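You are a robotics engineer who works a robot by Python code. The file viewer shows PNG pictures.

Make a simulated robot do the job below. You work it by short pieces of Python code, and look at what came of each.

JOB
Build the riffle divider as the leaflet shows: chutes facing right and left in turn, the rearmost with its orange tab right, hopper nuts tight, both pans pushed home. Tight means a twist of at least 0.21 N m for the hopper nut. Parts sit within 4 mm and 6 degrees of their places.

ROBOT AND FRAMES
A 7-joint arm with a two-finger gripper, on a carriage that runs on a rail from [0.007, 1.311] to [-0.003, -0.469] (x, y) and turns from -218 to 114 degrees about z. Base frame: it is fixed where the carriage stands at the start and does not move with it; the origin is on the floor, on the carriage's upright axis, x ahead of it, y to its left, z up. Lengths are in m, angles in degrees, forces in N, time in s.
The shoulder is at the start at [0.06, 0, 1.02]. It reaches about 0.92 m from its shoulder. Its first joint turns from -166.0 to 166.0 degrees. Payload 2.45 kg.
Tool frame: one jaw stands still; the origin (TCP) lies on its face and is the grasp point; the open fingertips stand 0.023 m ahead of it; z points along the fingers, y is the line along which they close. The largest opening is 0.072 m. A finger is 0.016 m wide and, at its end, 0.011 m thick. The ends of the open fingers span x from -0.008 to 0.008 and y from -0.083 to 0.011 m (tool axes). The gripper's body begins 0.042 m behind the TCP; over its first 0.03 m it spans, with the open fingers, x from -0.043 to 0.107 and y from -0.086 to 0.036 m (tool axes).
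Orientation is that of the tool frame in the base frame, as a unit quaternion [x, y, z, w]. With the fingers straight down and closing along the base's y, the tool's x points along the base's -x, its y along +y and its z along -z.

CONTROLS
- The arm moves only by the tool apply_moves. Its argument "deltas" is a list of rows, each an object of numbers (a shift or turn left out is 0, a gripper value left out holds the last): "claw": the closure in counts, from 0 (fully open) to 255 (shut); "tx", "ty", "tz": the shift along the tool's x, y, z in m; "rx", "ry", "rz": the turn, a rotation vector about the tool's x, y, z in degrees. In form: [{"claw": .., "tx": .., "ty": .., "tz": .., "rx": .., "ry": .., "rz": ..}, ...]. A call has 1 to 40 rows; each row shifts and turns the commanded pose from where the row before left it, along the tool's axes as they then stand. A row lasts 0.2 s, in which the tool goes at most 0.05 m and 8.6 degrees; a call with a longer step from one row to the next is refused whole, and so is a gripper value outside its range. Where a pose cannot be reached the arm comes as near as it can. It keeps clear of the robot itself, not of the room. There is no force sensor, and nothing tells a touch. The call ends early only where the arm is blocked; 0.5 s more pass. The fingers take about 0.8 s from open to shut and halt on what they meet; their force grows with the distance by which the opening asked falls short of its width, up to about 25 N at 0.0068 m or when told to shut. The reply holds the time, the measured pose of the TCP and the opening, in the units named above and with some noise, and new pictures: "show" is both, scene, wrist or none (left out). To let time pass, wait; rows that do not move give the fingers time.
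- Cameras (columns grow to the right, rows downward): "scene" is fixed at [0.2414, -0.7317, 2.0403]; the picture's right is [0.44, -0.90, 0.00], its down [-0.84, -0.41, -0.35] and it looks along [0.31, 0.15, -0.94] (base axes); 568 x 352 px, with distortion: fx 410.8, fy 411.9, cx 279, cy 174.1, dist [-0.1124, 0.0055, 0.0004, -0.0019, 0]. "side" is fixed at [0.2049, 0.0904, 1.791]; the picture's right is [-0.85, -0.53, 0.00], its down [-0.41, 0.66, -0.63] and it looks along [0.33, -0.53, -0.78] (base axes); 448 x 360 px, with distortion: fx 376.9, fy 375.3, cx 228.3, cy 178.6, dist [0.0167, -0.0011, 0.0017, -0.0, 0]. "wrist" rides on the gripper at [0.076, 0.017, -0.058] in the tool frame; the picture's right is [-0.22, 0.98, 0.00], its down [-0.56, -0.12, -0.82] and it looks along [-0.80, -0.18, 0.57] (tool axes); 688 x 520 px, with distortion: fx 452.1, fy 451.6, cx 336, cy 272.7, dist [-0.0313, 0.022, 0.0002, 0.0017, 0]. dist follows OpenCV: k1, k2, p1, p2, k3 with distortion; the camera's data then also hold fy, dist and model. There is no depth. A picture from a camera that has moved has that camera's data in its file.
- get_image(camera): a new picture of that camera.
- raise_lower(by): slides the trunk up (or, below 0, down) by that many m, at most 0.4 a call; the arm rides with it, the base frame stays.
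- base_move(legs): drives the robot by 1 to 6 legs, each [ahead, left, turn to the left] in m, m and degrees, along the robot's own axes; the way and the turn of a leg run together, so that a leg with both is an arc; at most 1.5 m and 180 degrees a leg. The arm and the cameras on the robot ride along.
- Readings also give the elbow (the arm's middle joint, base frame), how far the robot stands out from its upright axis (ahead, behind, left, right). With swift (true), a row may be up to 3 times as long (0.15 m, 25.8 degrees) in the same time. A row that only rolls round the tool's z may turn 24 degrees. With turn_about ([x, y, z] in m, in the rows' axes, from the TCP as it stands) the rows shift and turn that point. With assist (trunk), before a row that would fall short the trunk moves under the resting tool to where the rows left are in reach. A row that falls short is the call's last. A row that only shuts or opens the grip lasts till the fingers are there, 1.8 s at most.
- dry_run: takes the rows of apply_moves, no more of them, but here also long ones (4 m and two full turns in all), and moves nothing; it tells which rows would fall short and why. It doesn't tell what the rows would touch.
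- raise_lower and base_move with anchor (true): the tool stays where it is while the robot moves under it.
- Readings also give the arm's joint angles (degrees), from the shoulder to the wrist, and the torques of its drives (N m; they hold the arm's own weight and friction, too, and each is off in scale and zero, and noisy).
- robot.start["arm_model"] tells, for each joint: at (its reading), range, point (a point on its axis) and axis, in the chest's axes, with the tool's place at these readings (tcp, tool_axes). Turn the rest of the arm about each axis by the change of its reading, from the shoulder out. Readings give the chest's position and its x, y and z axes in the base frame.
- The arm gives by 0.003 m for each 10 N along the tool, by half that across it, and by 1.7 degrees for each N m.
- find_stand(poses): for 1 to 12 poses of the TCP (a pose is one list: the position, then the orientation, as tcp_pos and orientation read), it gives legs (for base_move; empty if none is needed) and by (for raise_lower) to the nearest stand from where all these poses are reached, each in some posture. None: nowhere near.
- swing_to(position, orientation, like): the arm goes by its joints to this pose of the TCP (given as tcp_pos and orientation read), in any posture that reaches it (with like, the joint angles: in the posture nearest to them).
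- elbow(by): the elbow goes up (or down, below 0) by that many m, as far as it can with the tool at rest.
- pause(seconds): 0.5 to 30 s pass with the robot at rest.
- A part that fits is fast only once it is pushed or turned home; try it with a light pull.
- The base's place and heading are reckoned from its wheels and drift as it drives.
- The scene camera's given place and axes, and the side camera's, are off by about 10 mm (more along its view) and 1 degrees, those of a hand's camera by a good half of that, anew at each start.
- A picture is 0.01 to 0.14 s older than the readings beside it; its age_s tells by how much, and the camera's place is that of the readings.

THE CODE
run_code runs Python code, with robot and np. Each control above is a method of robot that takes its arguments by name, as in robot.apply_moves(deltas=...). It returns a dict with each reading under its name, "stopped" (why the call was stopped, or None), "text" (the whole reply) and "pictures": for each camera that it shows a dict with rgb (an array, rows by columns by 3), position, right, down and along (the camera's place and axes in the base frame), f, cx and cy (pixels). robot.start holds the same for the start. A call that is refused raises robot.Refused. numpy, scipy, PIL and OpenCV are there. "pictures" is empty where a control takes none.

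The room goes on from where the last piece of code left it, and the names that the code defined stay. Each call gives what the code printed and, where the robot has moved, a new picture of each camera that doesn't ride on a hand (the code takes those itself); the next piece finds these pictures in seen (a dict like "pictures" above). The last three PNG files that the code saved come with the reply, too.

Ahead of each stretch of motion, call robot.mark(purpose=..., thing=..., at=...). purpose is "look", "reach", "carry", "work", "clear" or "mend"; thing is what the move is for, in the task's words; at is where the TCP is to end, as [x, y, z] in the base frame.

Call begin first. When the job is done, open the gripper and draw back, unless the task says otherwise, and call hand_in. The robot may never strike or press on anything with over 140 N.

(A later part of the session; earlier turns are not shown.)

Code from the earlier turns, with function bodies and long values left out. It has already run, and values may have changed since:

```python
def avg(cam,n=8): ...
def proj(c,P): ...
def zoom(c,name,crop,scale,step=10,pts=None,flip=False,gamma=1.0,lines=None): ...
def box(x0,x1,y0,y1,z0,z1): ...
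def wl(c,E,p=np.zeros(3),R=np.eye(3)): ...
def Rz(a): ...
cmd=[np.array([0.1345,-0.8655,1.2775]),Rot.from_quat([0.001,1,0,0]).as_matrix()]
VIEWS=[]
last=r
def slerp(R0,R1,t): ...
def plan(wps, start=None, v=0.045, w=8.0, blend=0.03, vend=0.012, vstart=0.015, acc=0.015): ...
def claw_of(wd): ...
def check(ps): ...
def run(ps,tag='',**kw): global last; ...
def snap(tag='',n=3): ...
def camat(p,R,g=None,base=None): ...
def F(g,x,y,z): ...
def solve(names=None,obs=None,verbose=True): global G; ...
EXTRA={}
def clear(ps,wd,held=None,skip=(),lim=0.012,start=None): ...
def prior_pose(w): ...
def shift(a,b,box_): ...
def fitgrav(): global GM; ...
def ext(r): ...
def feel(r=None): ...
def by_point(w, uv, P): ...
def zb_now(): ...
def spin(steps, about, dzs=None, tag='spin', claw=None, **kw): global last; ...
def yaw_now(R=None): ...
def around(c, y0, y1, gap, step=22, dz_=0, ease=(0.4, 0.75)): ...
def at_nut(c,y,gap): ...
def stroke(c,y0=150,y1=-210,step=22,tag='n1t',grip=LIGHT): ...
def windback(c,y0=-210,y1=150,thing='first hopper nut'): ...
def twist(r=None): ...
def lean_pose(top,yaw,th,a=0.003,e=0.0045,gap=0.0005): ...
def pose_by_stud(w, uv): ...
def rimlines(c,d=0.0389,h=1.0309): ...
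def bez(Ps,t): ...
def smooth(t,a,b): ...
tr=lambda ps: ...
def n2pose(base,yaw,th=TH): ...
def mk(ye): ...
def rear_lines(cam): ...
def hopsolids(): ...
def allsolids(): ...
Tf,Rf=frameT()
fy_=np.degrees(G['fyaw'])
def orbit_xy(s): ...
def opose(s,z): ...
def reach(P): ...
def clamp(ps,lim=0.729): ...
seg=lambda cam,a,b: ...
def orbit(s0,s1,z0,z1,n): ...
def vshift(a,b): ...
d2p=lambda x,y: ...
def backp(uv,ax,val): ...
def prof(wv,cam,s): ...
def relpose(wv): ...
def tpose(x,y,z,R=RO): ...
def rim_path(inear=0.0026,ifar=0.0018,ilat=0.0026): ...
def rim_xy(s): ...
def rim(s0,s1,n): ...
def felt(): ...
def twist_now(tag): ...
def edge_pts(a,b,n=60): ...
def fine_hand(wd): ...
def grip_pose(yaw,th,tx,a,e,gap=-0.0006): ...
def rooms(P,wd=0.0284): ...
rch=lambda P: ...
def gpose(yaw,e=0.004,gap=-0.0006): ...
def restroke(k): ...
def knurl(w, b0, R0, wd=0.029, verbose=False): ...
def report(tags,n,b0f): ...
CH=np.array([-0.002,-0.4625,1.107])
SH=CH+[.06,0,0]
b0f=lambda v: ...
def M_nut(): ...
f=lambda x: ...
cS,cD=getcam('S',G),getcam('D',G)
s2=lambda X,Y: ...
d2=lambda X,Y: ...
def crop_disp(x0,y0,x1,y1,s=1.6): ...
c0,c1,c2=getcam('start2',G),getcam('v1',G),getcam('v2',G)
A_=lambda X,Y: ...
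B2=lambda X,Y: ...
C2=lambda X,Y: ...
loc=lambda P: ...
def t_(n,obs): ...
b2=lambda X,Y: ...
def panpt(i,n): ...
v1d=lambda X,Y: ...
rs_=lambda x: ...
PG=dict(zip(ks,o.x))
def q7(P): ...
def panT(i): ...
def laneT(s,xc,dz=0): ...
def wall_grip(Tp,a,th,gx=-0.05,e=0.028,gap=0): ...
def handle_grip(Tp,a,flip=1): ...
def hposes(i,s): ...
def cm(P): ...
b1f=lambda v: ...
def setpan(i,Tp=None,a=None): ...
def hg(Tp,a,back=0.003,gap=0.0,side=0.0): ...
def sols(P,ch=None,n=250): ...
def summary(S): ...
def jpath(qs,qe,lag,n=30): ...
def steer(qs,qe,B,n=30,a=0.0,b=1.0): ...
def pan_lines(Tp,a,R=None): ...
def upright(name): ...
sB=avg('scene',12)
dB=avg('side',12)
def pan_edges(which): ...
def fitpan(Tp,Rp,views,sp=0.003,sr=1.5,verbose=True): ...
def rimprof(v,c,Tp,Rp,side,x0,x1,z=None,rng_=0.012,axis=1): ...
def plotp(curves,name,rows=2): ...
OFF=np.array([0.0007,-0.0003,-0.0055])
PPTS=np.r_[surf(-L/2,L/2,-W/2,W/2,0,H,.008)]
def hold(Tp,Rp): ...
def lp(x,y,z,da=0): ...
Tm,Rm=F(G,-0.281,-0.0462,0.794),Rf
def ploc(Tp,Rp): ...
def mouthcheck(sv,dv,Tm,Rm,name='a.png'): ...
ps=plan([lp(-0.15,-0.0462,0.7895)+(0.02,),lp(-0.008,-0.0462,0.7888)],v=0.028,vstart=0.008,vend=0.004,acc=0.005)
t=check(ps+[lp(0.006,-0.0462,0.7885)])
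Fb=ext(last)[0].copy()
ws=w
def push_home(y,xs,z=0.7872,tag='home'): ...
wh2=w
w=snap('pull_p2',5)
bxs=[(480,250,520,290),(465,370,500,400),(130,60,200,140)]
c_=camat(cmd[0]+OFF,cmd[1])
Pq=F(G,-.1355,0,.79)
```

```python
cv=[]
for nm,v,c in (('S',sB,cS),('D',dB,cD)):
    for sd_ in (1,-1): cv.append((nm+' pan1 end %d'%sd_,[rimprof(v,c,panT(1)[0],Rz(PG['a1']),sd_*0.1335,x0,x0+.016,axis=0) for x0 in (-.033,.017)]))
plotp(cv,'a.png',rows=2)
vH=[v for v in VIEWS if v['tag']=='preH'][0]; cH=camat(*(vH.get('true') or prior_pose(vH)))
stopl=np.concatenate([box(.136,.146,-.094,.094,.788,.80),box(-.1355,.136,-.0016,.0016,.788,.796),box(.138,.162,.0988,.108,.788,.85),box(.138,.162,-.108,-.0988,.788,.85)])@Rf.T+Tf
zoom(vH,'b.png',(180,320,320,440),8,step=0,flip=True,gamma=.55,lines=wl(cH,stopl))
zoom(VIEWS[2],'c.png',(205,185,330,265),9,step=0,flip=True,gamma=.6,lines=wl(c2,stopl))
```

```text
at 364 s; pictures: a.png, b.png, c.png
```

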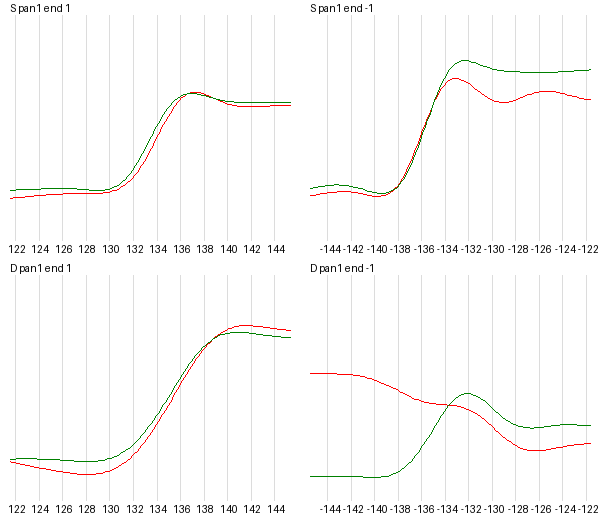

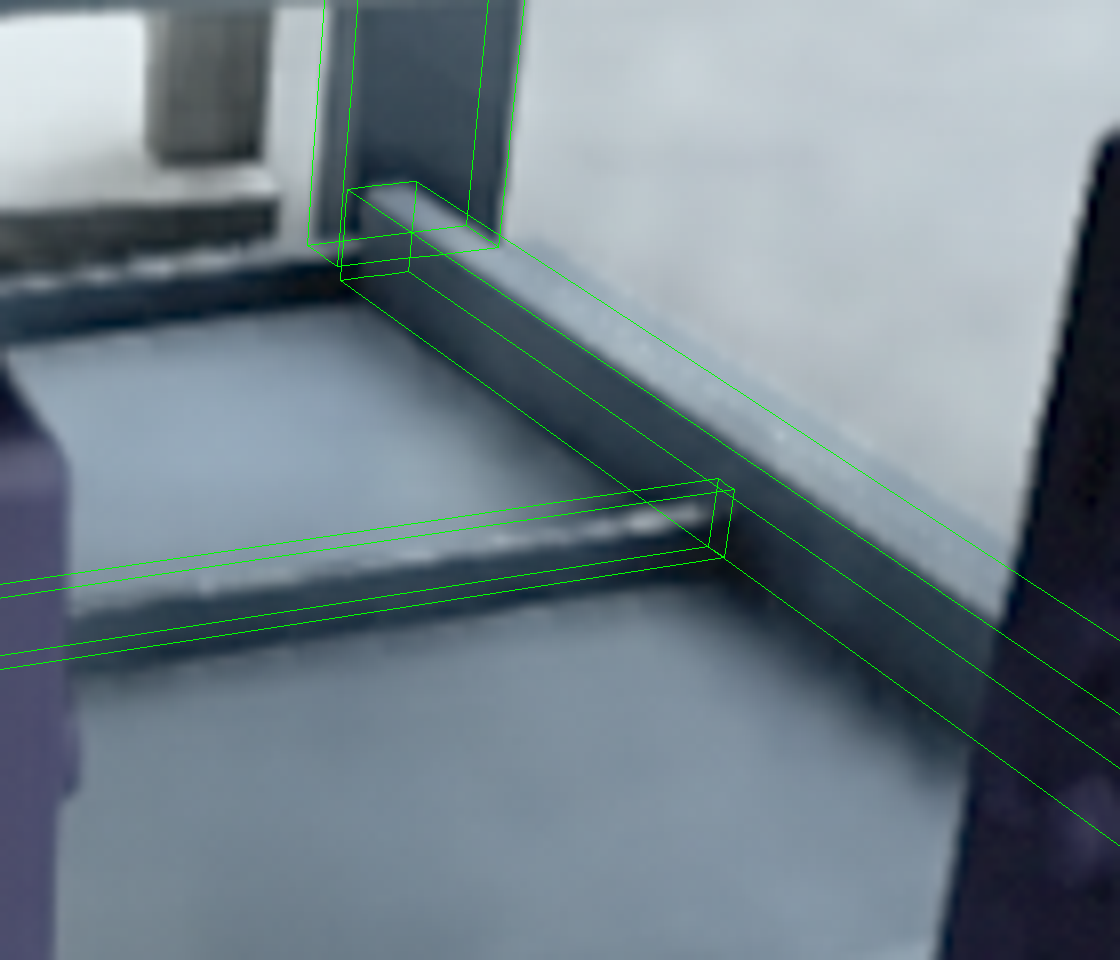

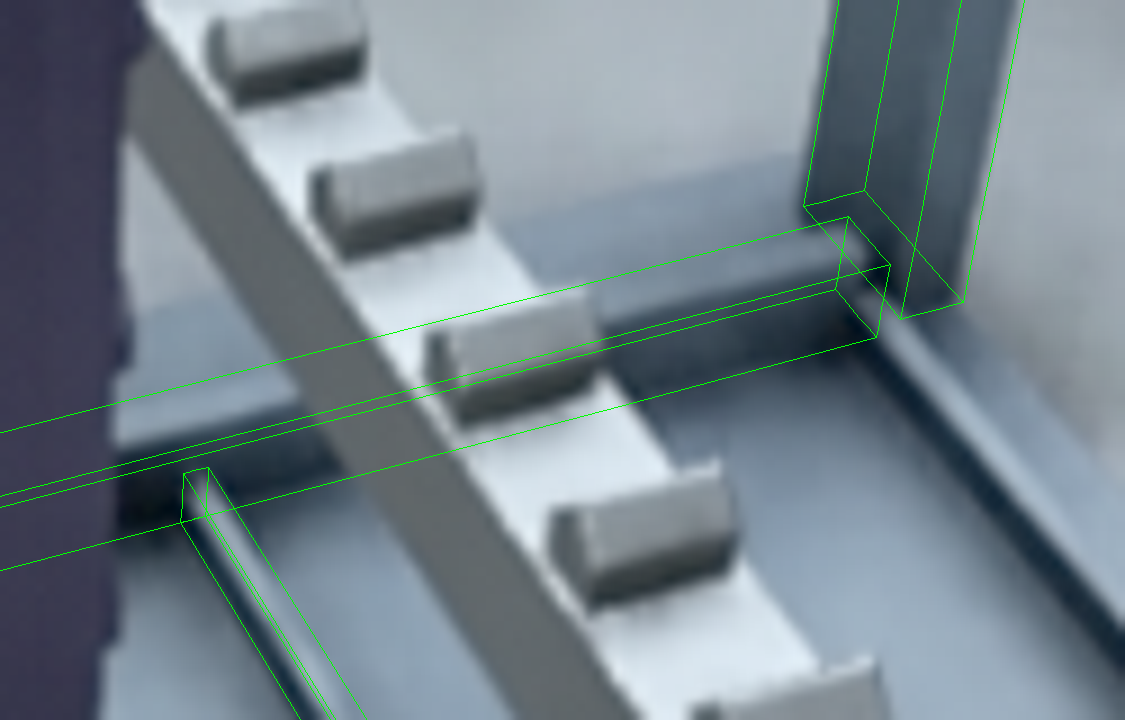

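```python
robot.mark(purpose='work',thing='first pan',at=[float(x) for x in lp(0.004,-0.0462,0.7872)[0]])
run([lp(0.004,-0.0462,0.7870),lp(0.0065,-0.0462,0.7868)],'home2'); print('force',np.round((ext(last)[0]-Fb)@Rf,1))
w=snap('home2_p2',5); print('against the first time (px)',[np.round(shift(wh2,w,bx),2) for bx in bxs]); wh3=w
PG['L']=0.269
setpan(3,F(G,0.0025,-0.0462,0.788),fy_); setpan(1)
T1,a1=panT(1)
Ph=lp(0.0045,-0.0462,0.7868); Pd=(Ph[0]+[0,0,-0.0025],Ph[1]); Pr=(Pd[0]-Pd[1][:,2]*0.065,Pd[1])
Pre=cm(hg(T1,a1,back=PG['hl']+0.010,gap=0.003))
wps=[Pr+(0.025,),(np.array([0.40,-0.74,0.836]),slerp(Pd[1],Pre[1],.4),0.08),(Pre[0]+[-0.035,0.02,0.002],Pre[1],0.025),Pre]
ps=plan(wps,start=Pd,v=0.045,w=8,vstart=0.008,vend=0.008,acc=0.008)
allp=[Ph,Ph+(claw_of(0.022),),Pd]+ps
print(len(ps),clear(tr(ps),0.022,lim=0.02,start=tr([Pd])[0])); print(check(allp))
```

```text
home2 2 rows t 364.6 tcp [ 0.5386 -0.6048  0.8326] err(mm) [-3.2 -0.2 -5.5] rot(deg) [0.05 0.17 0.24] grip 0.0143 q [79.1, 104.0, 52.1, 120.8, -37.1, -60.0, -134.2] tq [-3.8, -18.67, 11.08, 4.23, -1.0, -1.22, -0.3] chest z 1.100 stopped None
force [-9.6 -1.3  0.4]
against the first time (px) [array([-0.53, -0.25], dtype=float32), array([-0.29,  0.02], dtype=float32), array([-0.51, -0.76], dtype=float32)]
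14 reach 0.590; fix-hdl3 3.1@2, fix-pan3 4.7@0, mov-pan3 4.7@0, mov-hdl3 4.9@0, fix-hdl1 10.4@13, mov-hdl1 11.2@13, wrist-table 13.3@0, cam-table 14.1@0
every row is in reach
at 365 s; pictures: scene, side
```

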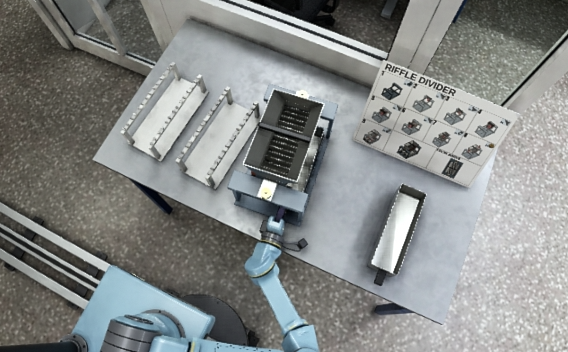

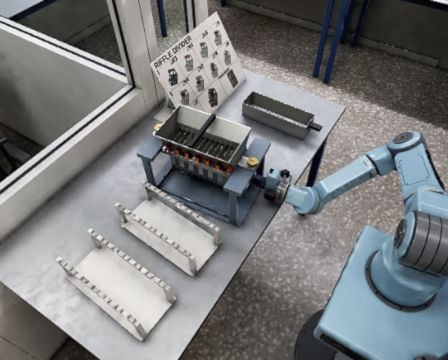

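```python
robot.mark(purpose='clear',thing='first pan',at=[float(x) for x in Pr[0]])
run(allp[:3],'relP2'); print(feel())
w=snap('rel_p2',5); zoom(w,'a.png',(0,0,688,520),1.5,step=0,gamma=.6); upright('a.png')
robot.mark(purpose='reach',thing='second pan',at=[float(x) for x in hg(T1,a1)[0]])
run(allp[3:],'topan1'); print(feel())
w=snap('pre_p1',6)
p=0.5*(w['meas'][0]+cmd[0]+OFF); R=w['meas'][1]; cam=camat(p,R); print(p-cmd[0])
zoom(w,'b.png',(190,0,520,220),4,step=20,gamma=.55,lines=wl(cam,pan_lines(T1,a1)))
sD=avg('scene',12); zoom(sD,'s.png',(215,85,350,240),7,step=0,gamma=.7,lines=wl(cS,pan_lines(F(G,0.003,-0.0462,0.788),fy_)))
```

```text
relP2 3 rows t 365.7 tcp [ 0.5391 -0.6049  0.832 ] err(mm) [-0.7 -0.1 -3.6] rot(deg) [ 0.24 -0.22  0.29] grip 0.0215 q [79.2, 104.4, 52.0, 120.5, -38.0, -60.1, -133.7] tq [-1.85, -17.63, 8.89, 4.19, -0.79, -0.84, -0.24] chest z 1.100 stopped None
force on hand [-2.8 -1.1 -3.2] N, j7 -0.23 Nm
topan1 14 rows t 369.0 tcp [ 0.4206 -0.9485  0.8224] err(mm) [ 0.3 -1.2 -5.7] rot(deg) [0.17 0.06 0.3 ] grip 0.0215 q [97.6, 91.5, 43.0, 86.4, -88.9, -56.1, -64.4] tq [-0.79, -24.51, 7.64, 0.29, 0.4, -0.82, -0.31] chest z 1.098 stopped None
force on hand [-0.6  0.7 -2. ] N, j7 -0.30 Nm
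[ 0.0005 -0.0008 -0.0056]
at 369 s; pictures: scene, side, a.png, b.png, s.png
```

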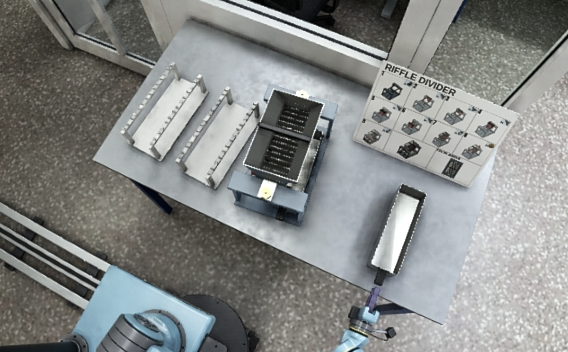

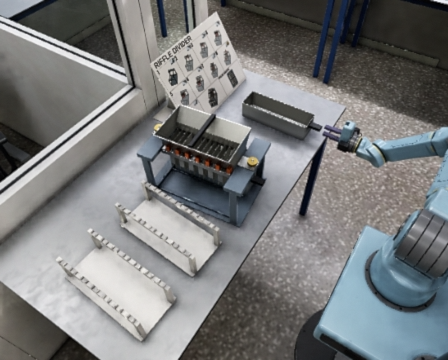

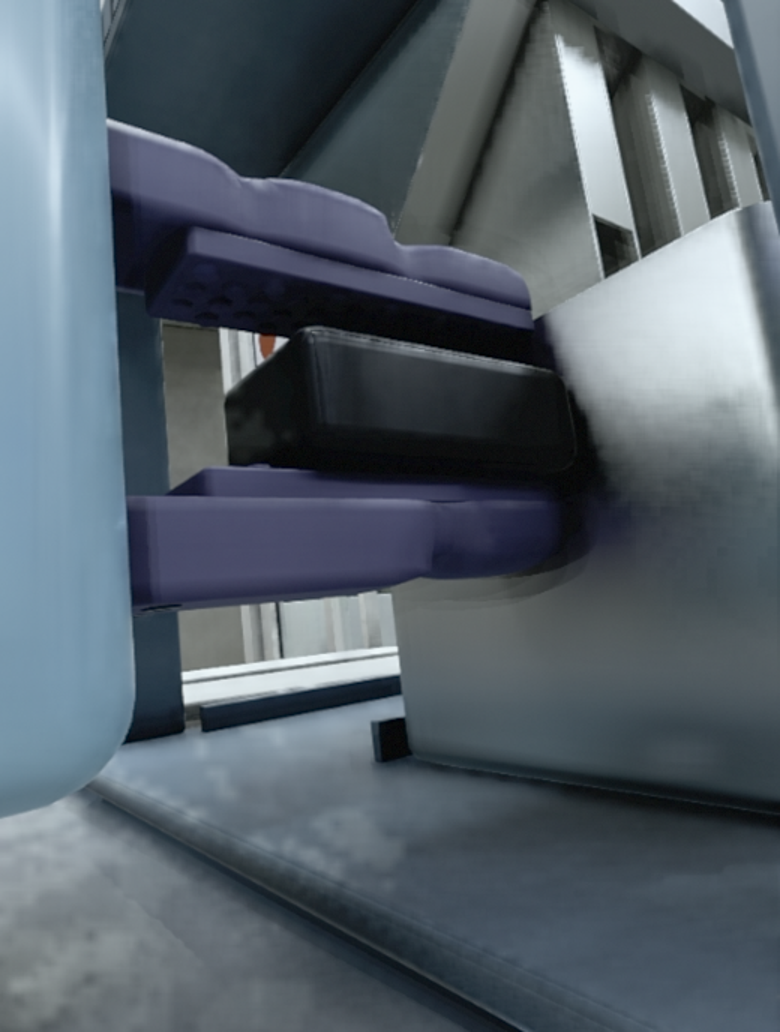

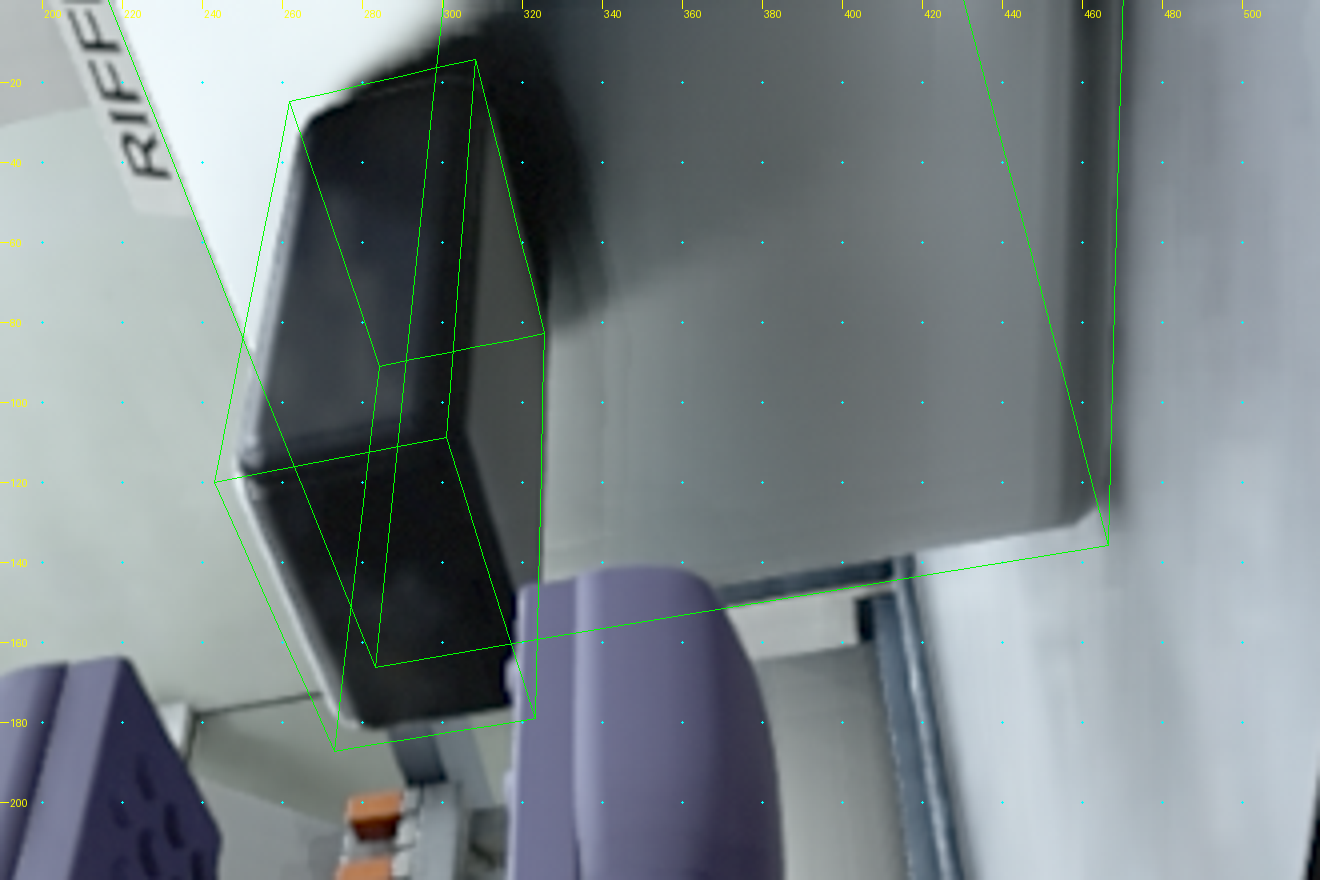

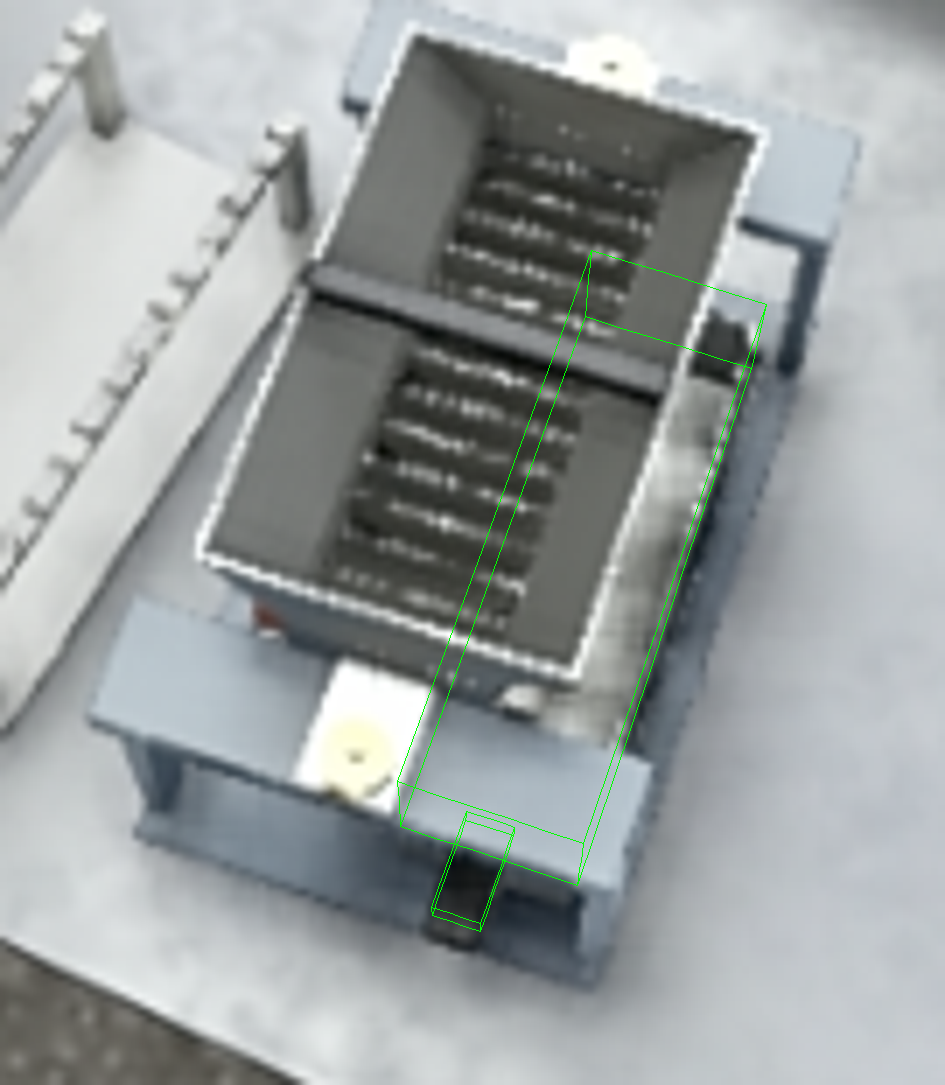

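```python
import inspect
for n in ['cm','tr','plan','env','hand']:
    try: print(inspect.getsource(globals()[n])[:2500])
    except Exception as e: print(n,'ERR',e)
print(cmd, OFF, CH, SH)
print(last['text'])
print(list(EXTRA.keys()))
print(PG)
sv=avg('scene',6); dv=avg('side',6)
zoom(sv,'a.png',(0,0,568,352),2.2,step=0)
zoom(dv,'b.png',(0,0,448,360),2.2,step=0)
w=snap('pre2',3); zoom(w,'c.png',(0,0,688,520),1.4,step=0); upright('c.png')
```

```text
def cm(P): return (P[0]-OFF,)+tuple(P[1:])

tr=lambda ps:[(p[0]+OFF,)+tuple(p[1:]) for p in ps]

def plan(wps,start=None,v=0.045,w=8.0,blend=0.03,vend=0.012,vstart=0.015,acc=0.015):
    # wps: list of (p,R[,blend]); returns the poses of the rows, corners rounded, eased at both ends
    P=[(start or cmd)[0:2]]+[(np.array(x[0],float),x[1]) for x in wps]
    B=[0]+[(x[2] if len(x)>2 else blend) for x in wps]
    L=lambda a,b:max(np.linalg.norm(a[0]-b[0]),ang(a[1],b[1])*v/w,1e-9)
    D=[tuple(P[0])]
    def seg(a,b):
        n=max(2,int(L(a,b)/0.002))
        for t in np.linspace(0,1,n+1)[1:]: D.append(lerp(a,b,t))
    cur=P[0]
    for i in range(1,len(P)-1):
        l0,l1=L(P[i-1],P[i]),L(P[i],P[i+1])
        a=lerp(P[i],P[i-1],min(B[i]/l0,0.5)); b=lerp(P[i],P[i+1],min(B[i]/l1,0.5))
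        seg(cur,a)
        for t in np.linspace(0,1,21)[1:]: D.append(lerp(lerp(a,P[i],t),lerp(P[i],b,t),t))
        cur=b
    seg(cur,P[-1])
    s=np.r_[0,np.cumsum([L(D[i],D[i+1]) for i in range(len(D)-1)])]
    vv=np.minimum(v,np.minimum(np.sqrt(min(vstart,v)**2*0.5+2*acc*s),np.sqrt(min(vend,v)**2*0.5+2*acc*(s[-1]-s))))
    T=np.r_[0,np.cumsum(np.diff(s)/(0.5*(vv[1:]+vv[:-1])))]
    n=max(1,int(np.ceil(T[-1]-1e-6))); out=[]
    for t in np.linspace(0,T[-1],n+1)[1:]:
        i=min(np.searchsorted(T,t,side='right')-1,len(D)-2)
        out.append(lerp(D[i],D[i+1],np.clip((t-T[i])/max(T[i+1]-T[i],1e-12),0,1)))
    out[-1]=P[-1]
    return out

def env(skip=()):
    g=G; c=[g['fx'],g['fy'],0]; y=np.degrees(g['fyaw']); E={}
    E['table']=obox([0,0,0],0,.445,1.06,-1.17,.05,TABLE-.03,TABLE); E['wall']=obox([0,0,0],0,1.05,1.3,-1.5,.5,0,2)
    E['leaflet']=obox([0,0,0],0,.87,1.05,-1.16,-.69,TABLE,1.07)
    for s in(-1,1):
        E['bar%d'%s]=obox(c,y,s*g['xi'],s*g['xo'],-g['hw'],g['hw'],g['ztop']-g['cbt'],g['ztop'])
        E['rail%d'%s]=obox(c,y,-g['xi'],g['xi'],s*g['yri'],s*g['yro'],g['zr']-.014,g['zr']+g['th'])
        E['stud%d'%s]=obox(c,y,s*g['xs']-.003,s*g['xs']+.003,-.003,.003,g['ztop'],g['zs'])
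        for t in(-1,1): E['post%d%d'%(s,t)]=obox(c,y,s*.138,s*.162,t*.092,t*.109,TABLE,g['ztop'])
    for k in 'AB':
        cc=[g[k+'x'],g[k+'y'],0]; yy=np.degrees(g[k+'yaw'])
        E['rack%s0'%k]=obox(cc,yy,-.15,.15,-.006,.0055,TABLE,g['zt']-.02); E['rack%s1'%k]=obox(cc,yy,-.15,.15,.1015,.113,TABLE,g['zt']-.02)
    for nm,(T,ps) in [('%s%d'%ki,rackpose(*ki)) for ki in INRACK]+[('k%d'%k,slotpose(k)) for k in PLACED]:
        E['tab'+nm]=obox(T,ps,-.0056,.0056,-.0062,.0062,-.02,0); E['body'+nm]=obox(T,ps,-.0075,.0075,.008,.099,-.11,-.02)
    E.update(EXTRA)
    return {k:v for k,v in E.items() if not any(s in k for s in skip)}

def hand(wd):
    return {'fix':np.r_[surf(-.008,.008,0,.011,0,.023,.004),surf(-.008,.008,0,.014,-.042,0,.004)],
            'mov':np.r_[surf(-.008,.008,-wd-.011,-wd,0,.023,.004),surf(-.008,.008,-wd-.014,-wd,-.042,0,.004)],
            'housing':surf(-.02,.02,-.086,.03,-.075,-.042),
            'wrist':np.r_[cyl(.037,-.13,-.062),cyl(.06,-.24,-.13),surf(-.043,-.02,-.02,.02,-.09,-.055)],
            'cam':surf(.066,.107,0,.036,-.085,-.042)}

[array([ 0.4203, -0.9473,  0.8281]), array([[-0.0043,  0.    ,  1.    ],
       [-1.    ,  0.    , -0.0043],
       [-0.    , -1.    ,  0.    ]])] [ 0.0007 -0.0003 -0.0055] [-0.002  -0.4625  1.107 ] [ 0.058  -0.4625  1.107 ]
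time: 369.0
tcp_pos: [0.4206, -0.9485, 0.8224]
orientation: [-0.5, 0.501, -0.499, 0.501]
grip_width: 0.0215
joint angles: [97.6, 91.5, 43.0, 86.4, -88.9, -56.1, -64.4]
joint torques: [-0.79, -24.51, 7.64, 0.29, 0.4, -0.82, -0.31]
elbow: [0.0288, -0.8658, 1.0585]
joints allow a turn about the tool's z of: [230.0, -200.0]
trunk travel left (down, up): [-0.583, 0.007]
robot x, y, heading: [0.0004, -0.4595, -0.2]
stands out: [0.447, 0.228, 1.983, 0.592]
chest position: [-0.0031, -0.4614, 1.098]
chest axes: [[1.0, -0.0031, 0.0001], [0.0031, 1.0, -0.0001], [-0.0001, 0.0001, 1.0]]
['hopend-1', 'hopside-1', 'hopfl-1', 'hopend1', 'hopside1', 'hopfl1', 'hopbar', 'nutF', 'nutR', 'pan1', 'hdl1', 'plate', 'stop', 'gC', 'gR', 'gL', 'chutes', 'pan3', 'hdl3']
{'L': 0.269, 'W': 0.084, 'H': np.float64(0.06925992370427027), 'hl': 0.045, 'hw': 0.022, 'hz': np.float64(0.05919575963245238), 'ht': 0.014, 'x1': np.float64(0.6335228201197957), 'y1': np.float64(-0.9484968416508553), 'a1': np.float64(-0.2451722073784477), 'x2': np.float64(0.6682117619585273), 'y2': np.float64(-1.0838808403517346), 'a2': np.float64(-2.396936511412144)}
at 369 s; pictures: a.png, b.png, c.png
```

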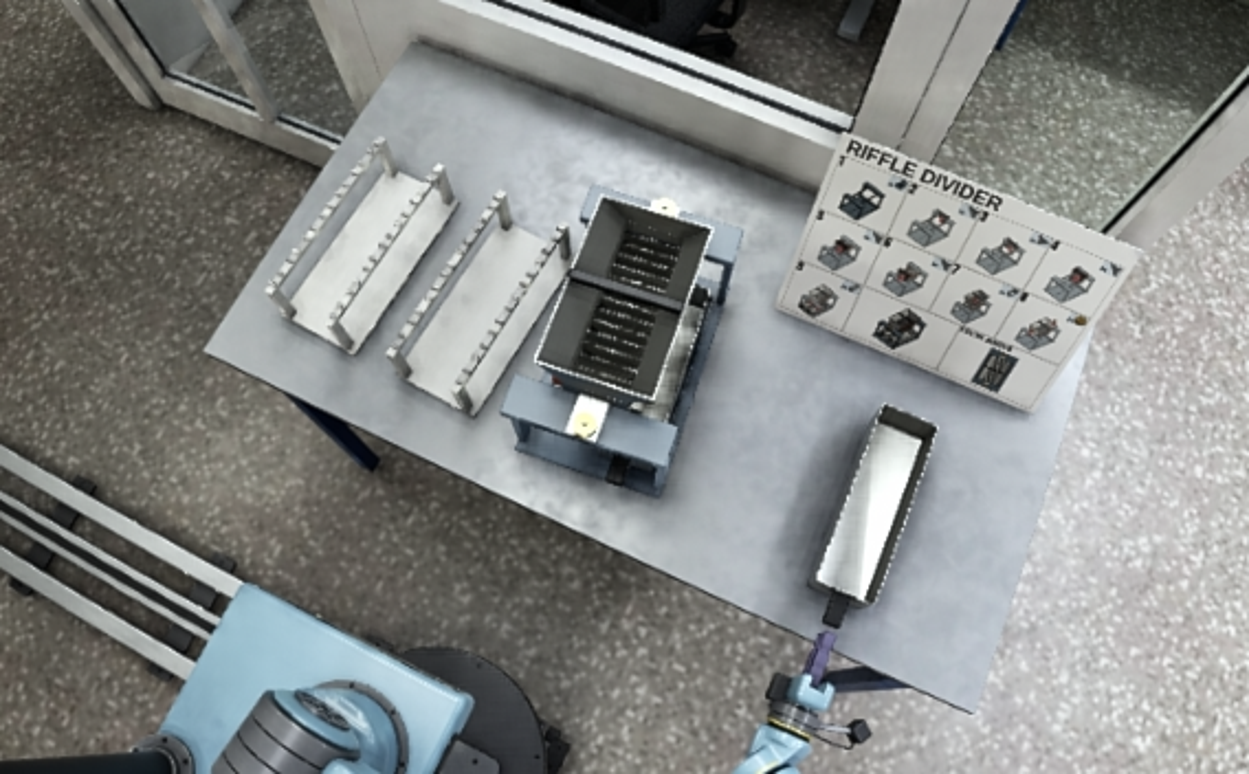

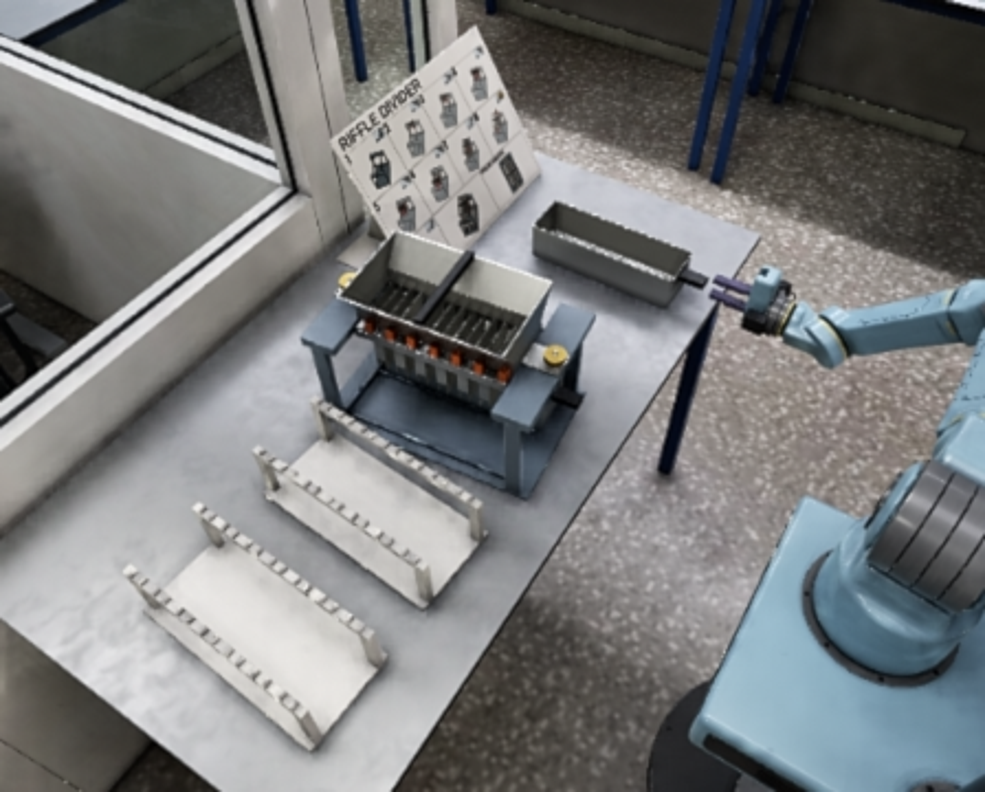

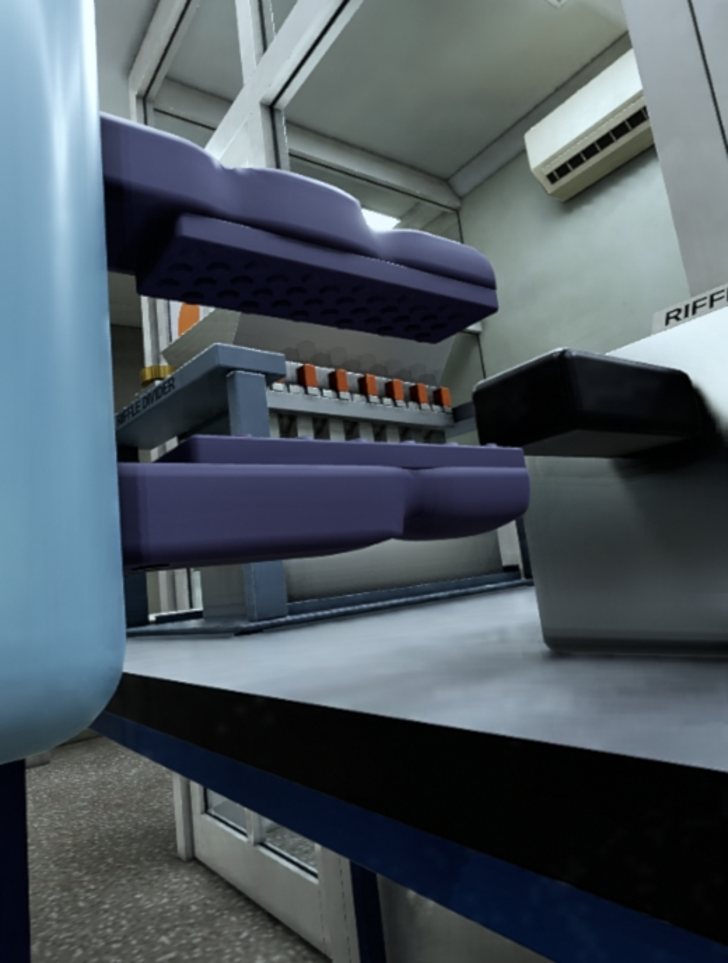

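```python
T1,a1=panT(1)
Pa=cm(hg(T1,a1,back=.040,gap=.003,side=-.0005)); Pb=cm(hg(T1,a1,back=.0035,gap=.0028,side=-.0005)); Pg=cm(hg(T1,a1,back=.003,gap=-.0002,side=-.0005))
print(np.round(cmd[0],4),np.round(Pa[0],4),np.round(Pb[0],4),np.round(Pg[0],4))
ps=plan([Pa,Pb],v=.02,vend=.008,vstart=.01,acc=.008)+[Pg,Pg+(255,)]
print(len(ps),check(ps)); print(clear(tr(ps),.0215,skip=('hdl1',),start=(cmd[0]+OFF,cmd[1])))
robot.mark(purpose='reach',thing='second pan',at=list(map(float,Pg[0]+OFF)))
run(ps,'grip pan1'); print(feel())
w=snap('grip1',3); zoom(w,'c.png',(0,0,688,520),1.4,step=0); upright('c.png')
sv=avg('scene',6); zoom(sv,'a.png',(340,165,450,310),7,step=0,lines=wl(cS,pan_lines(T1,a1)))
```

```text
[ 0.4203 -0.9473  0.8281] [ 0.4353 -0.9479  0.8281] [ 0.4718 -0.948   0.8283] [ 0.4723 -0.948   0.8313]
6 every row is in reach
reach 0.609; fix-pan1 3.0@4, mov-pan1 3.0@4
grip pan1 6 rows t 370.7 tcp [ 0.4725 -0.949   0.8259] err(mm) [ 0.2 -1.  -5.4] rot(deg) [0.06 0.06 0.19] grip 0.0146 q [91.7, 92.5, 44.7, 81.8, -86.4, -53.9, -64.9] tq [-1.61, -25.31, 7.91, -0.55, 0.42, -1.01, -0.34] chest z 1.098 stopped None
force on hand [-2.   1.2 -2.2] N, j7 -0.33 Nm
at 371 s; pictures: scene, side, c.png, a.png
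```

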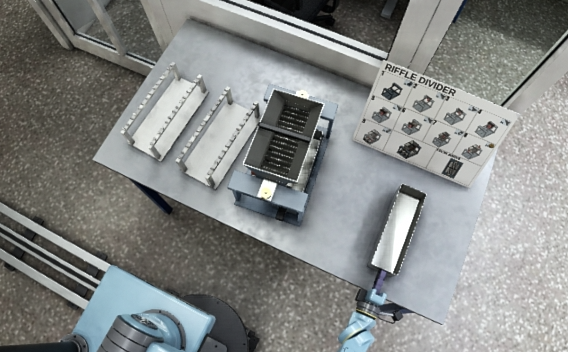

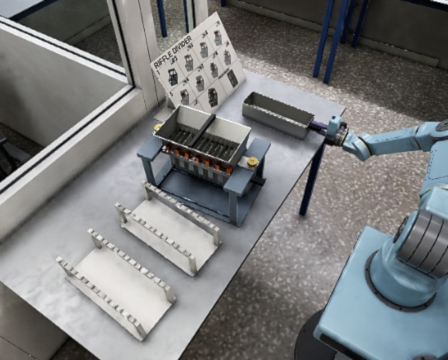

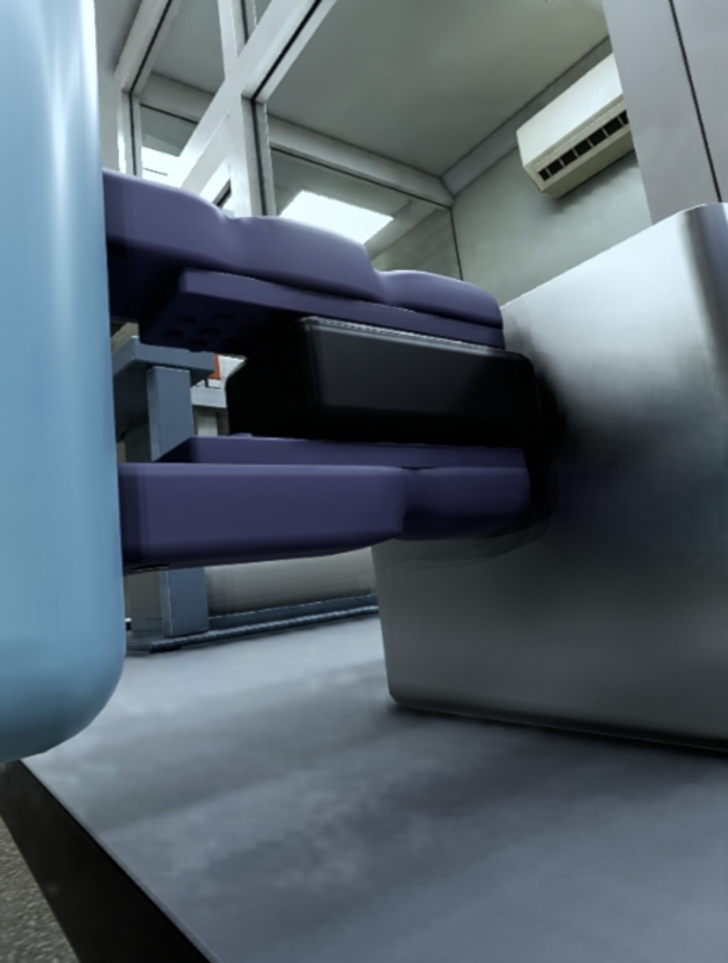

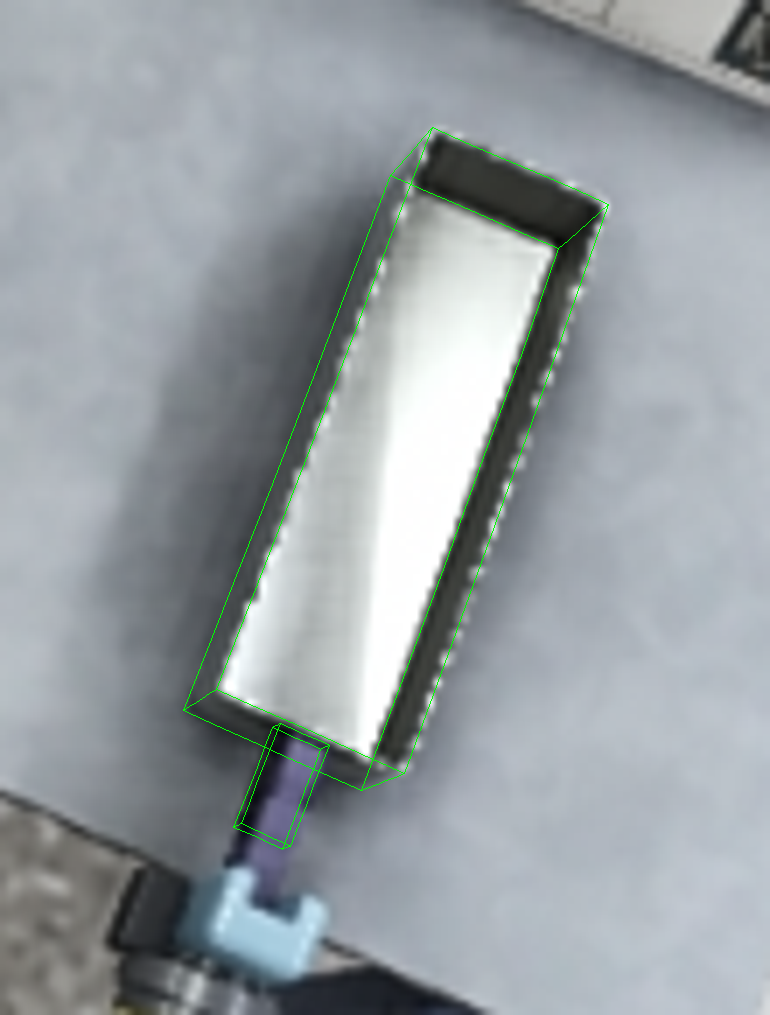

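```python
EXTRA.pop('pan1',None); EXTRA.pop('hdl1',None)
OFF=np.array([0.0004,-0.0008,-0.0055])
Tp=T1+[0.0003,-0.0003,0]; Rp=Rz(a1)
HP=(cmd[1].T@(Tp-(cmd[0]+OFF)),cmd[1].T@Rp); print(HP)
setpan(3,F(G,-0.008,-0.0462,0.788),fy_)
Tm=F(G,-0.335,0.0462,0.803); print(Tm)
D_=0.30
W1=hold(Tp+[-0.006,0,0.022],Rp); W2=hold(Tp+[-0.10,0.02,0.025],Rz(1.5)); W3=hold(Tm+[-0.004,-D_,0],Rz(fy_))
ps=plan([W1+(0.015,),W2+(.06,),W3],v=.04,vstart=.008,acc=.01)
held=PPTS@HP[1].T+HP[0]
print(len(ps),check(ps)); print(clear(tr(ps),.0146,held=held,start=(cmd[0]+OFF,cmd[1]),lim=.02))
# base ride
rid=[(W3[0]+OFF+[0,y,0],W3[1]) for y in np.linspace(0,D_,16)]
print(clear(rid,.0146,held=held,start=rid[0],lim=.03))
print(np.round(W3[0],4))
```

```text
(array([-0.0007,  0.0454,  0.1611]), array([[ 0., -1.,  0.],
       [ 0.,  0., -1.],
       [ 1., -0.,  0.]]))
[ 0.3521 -0.5319  0.803 ]
11 every row is in reach
reach 0.602; held-table 5.3@0
reach 0.483; held-hdl3 22.1@13, held-table 23.0@0
[ 0.1875 -0.848   0.8539]
at 371 s; pictures: scene, side
```

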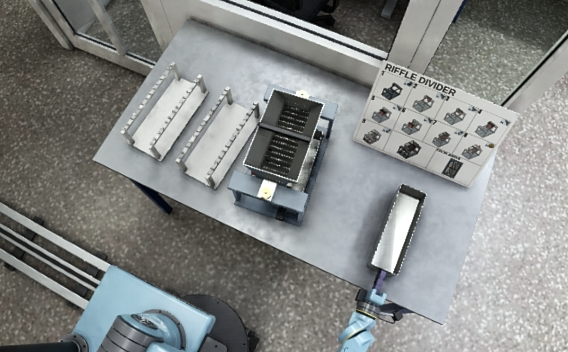

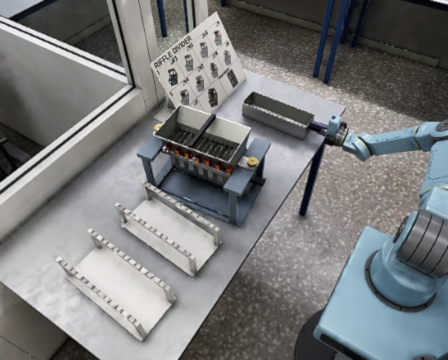

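```python
robot.mark(purpose='carry',thing='second pan',at=list(map(float,lp(0.003,0.0462,0.788)[0]+OFF)))
run(ps,'pan1 back'); print(feel()); print(last['text'])
Tn=W3[0]+OFF+W3[1]@HP[0]
sv=avg('scene',4); zoom(sv,'a.png',(240,170,420,352),5,step=0,lines=wl(cS,pan_lines(Tn,fy_)))
w=snap('carry1',2); zoom(w,'c.png',(0,0,688,520),1.2,step=0); upright('c.png')
```

```text
pan1 back 11 rows t 373.5 tcp [ 0.189  -0.8498  0.8462] err(mm) [ 1.5 -1.8 -7.7] rot(deg) [-0.06  0.05  0.24] grip 0.0146 q [122.4, 80.7, 29.9, 111.5, -103.2, -69.9, -63.5] tq [-1.69, -22.24, 6.44, 1.95, 0.32, -1.54, -0.32] chest z 1.098 stopped None
force on hand [-2.6  0.1 -4.3] N, j7 -0.31 Nm
time: 373.5
tcp_pos: [0.189, -0.8498, 0.8462]
orientation: [0.526, -0.473, 0.473, -0.525]
grip_width: 0.0146
joint angles: [122.4, 80.7, 29.9, 111.5, -103.2, -69.9, -63.5]
joint torques: [-1.69, -22.24, 6.44, 1.95, 0.32, -1.54, -0.32]
elbow: [-0.1462, -0.8157, 1.1319]
joints allow a turn about the tool's z of: [230.0, -110.0]
trunk travel left (down, up): [-0.583, 0.007]
robot x, y, heading: [0.0004, -0.4595, -0.2]
stands out: [0.219, 0.228, 1.983, 0.5]
chest position: [-0.0014, -0.4626, 1.0984]
chest axes: [[1.0, -0.003, -0.0001], [0.003, 1.0, 0.0001], [0.0001, -0.0001, 1.0]]
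at 373 s; pictures: scene, side, a.png, c.png
```

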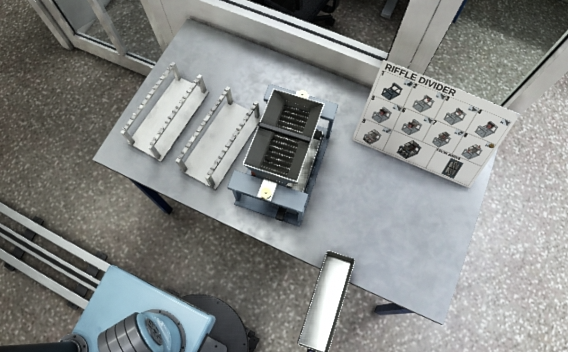

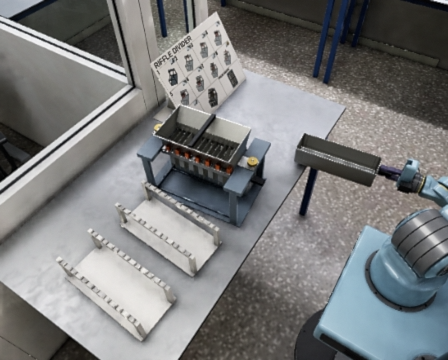

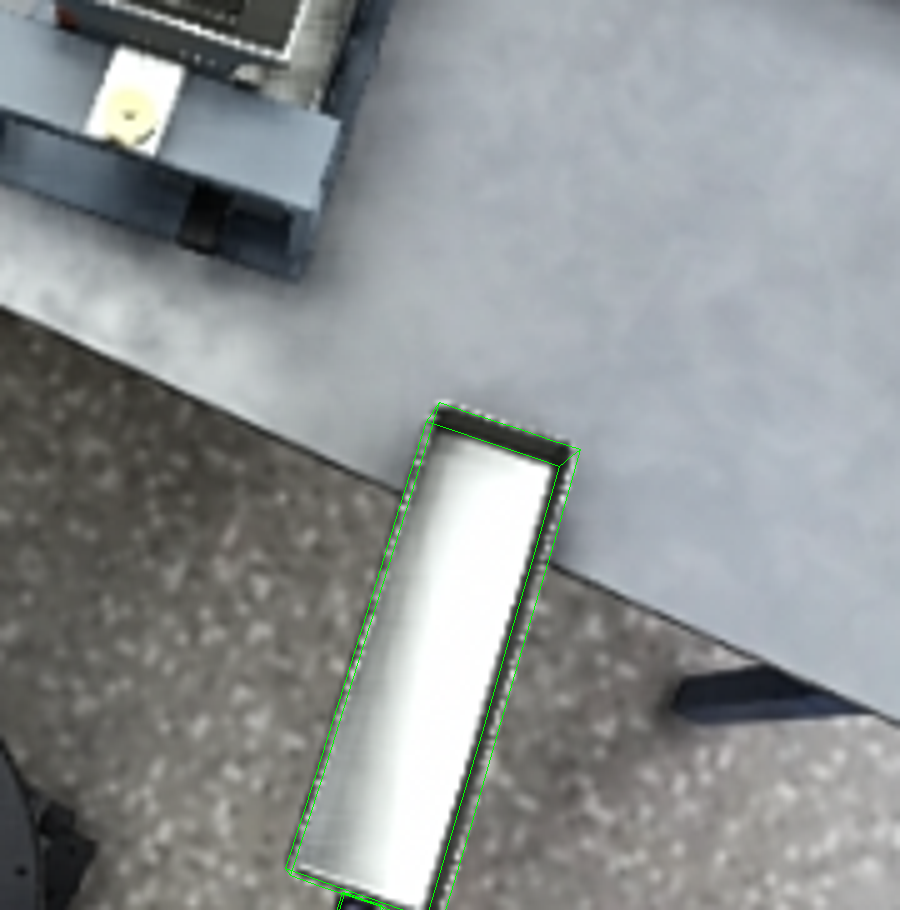

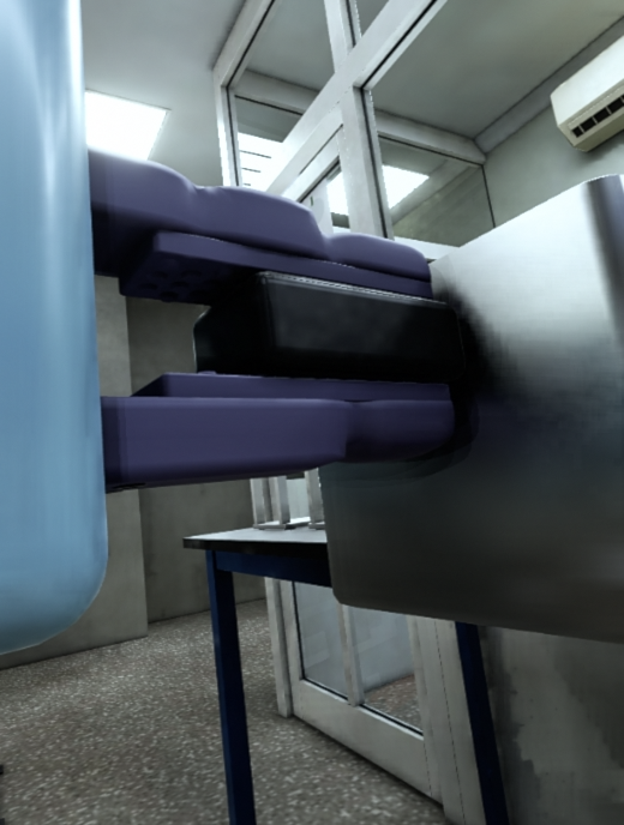

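```python
before=dict(last)
r=robot.base_move(legs=[[0,0.302,0]]); last=r
print(r['text'])
dp=np.array(r['tcp_pos'])-np.array(before['tcp_pos']); print('tcp moved',dp, 'chest', np.array(r['chest position'])-np.array(before['chest position']))
sv=avg('scene',6); dv=avg('side',6)
Tn2=Tn+dp+[0.001,-0.001,-0.002]
zoom(sv,'a.png',(180,170,340,330),6,step=0,lines=wl(cS,pan_lines(Tn2,fy_)))
zoom(dv,'b.png',(200,130,380,290),5.5,step=0,lines=wl(cD,pan_lines(Tn2,fy_)))
print((Tn2-Tf)@Rf)
```

```text
time: 375.7
tcp_pos: [0.1898, -0.5499, 0.8468]
orientation: [-0.523, 0.473, -0.473, 0.528]
grip_width: 0.0146
joint angles: [122.5, 80.9, 30.0, 111.4, -103.1, -70.1, -63.2]
joint torques: [-1.2, -22.03, 6.34, 2.04, 0.42, -1.46, -0.34]
elbow: [-0.1413, -0.5171, 1.1305]
trunk travel left (down, up): [-0.582, 0.008]
robot x, y, heading: [0.0013, -0.1676, -0.2]
stands out: [0.218, 0.228, 1.686, 0.515]
chest position: [-0.0004, -0.1646, 1.0992]
chest axes: [[1.0, -0.0015, 0.0], [0.0015, 1.0, -0.0001], [0.0, 0.0001, 1.0]]
tcp moved [0.0008 0.2999 0.0006] chest [0.001  0.298  0.0008]
[-0.3373  0.0453  0.8016]
at 376 s; pictures: scene, side, a.png, b.png
```

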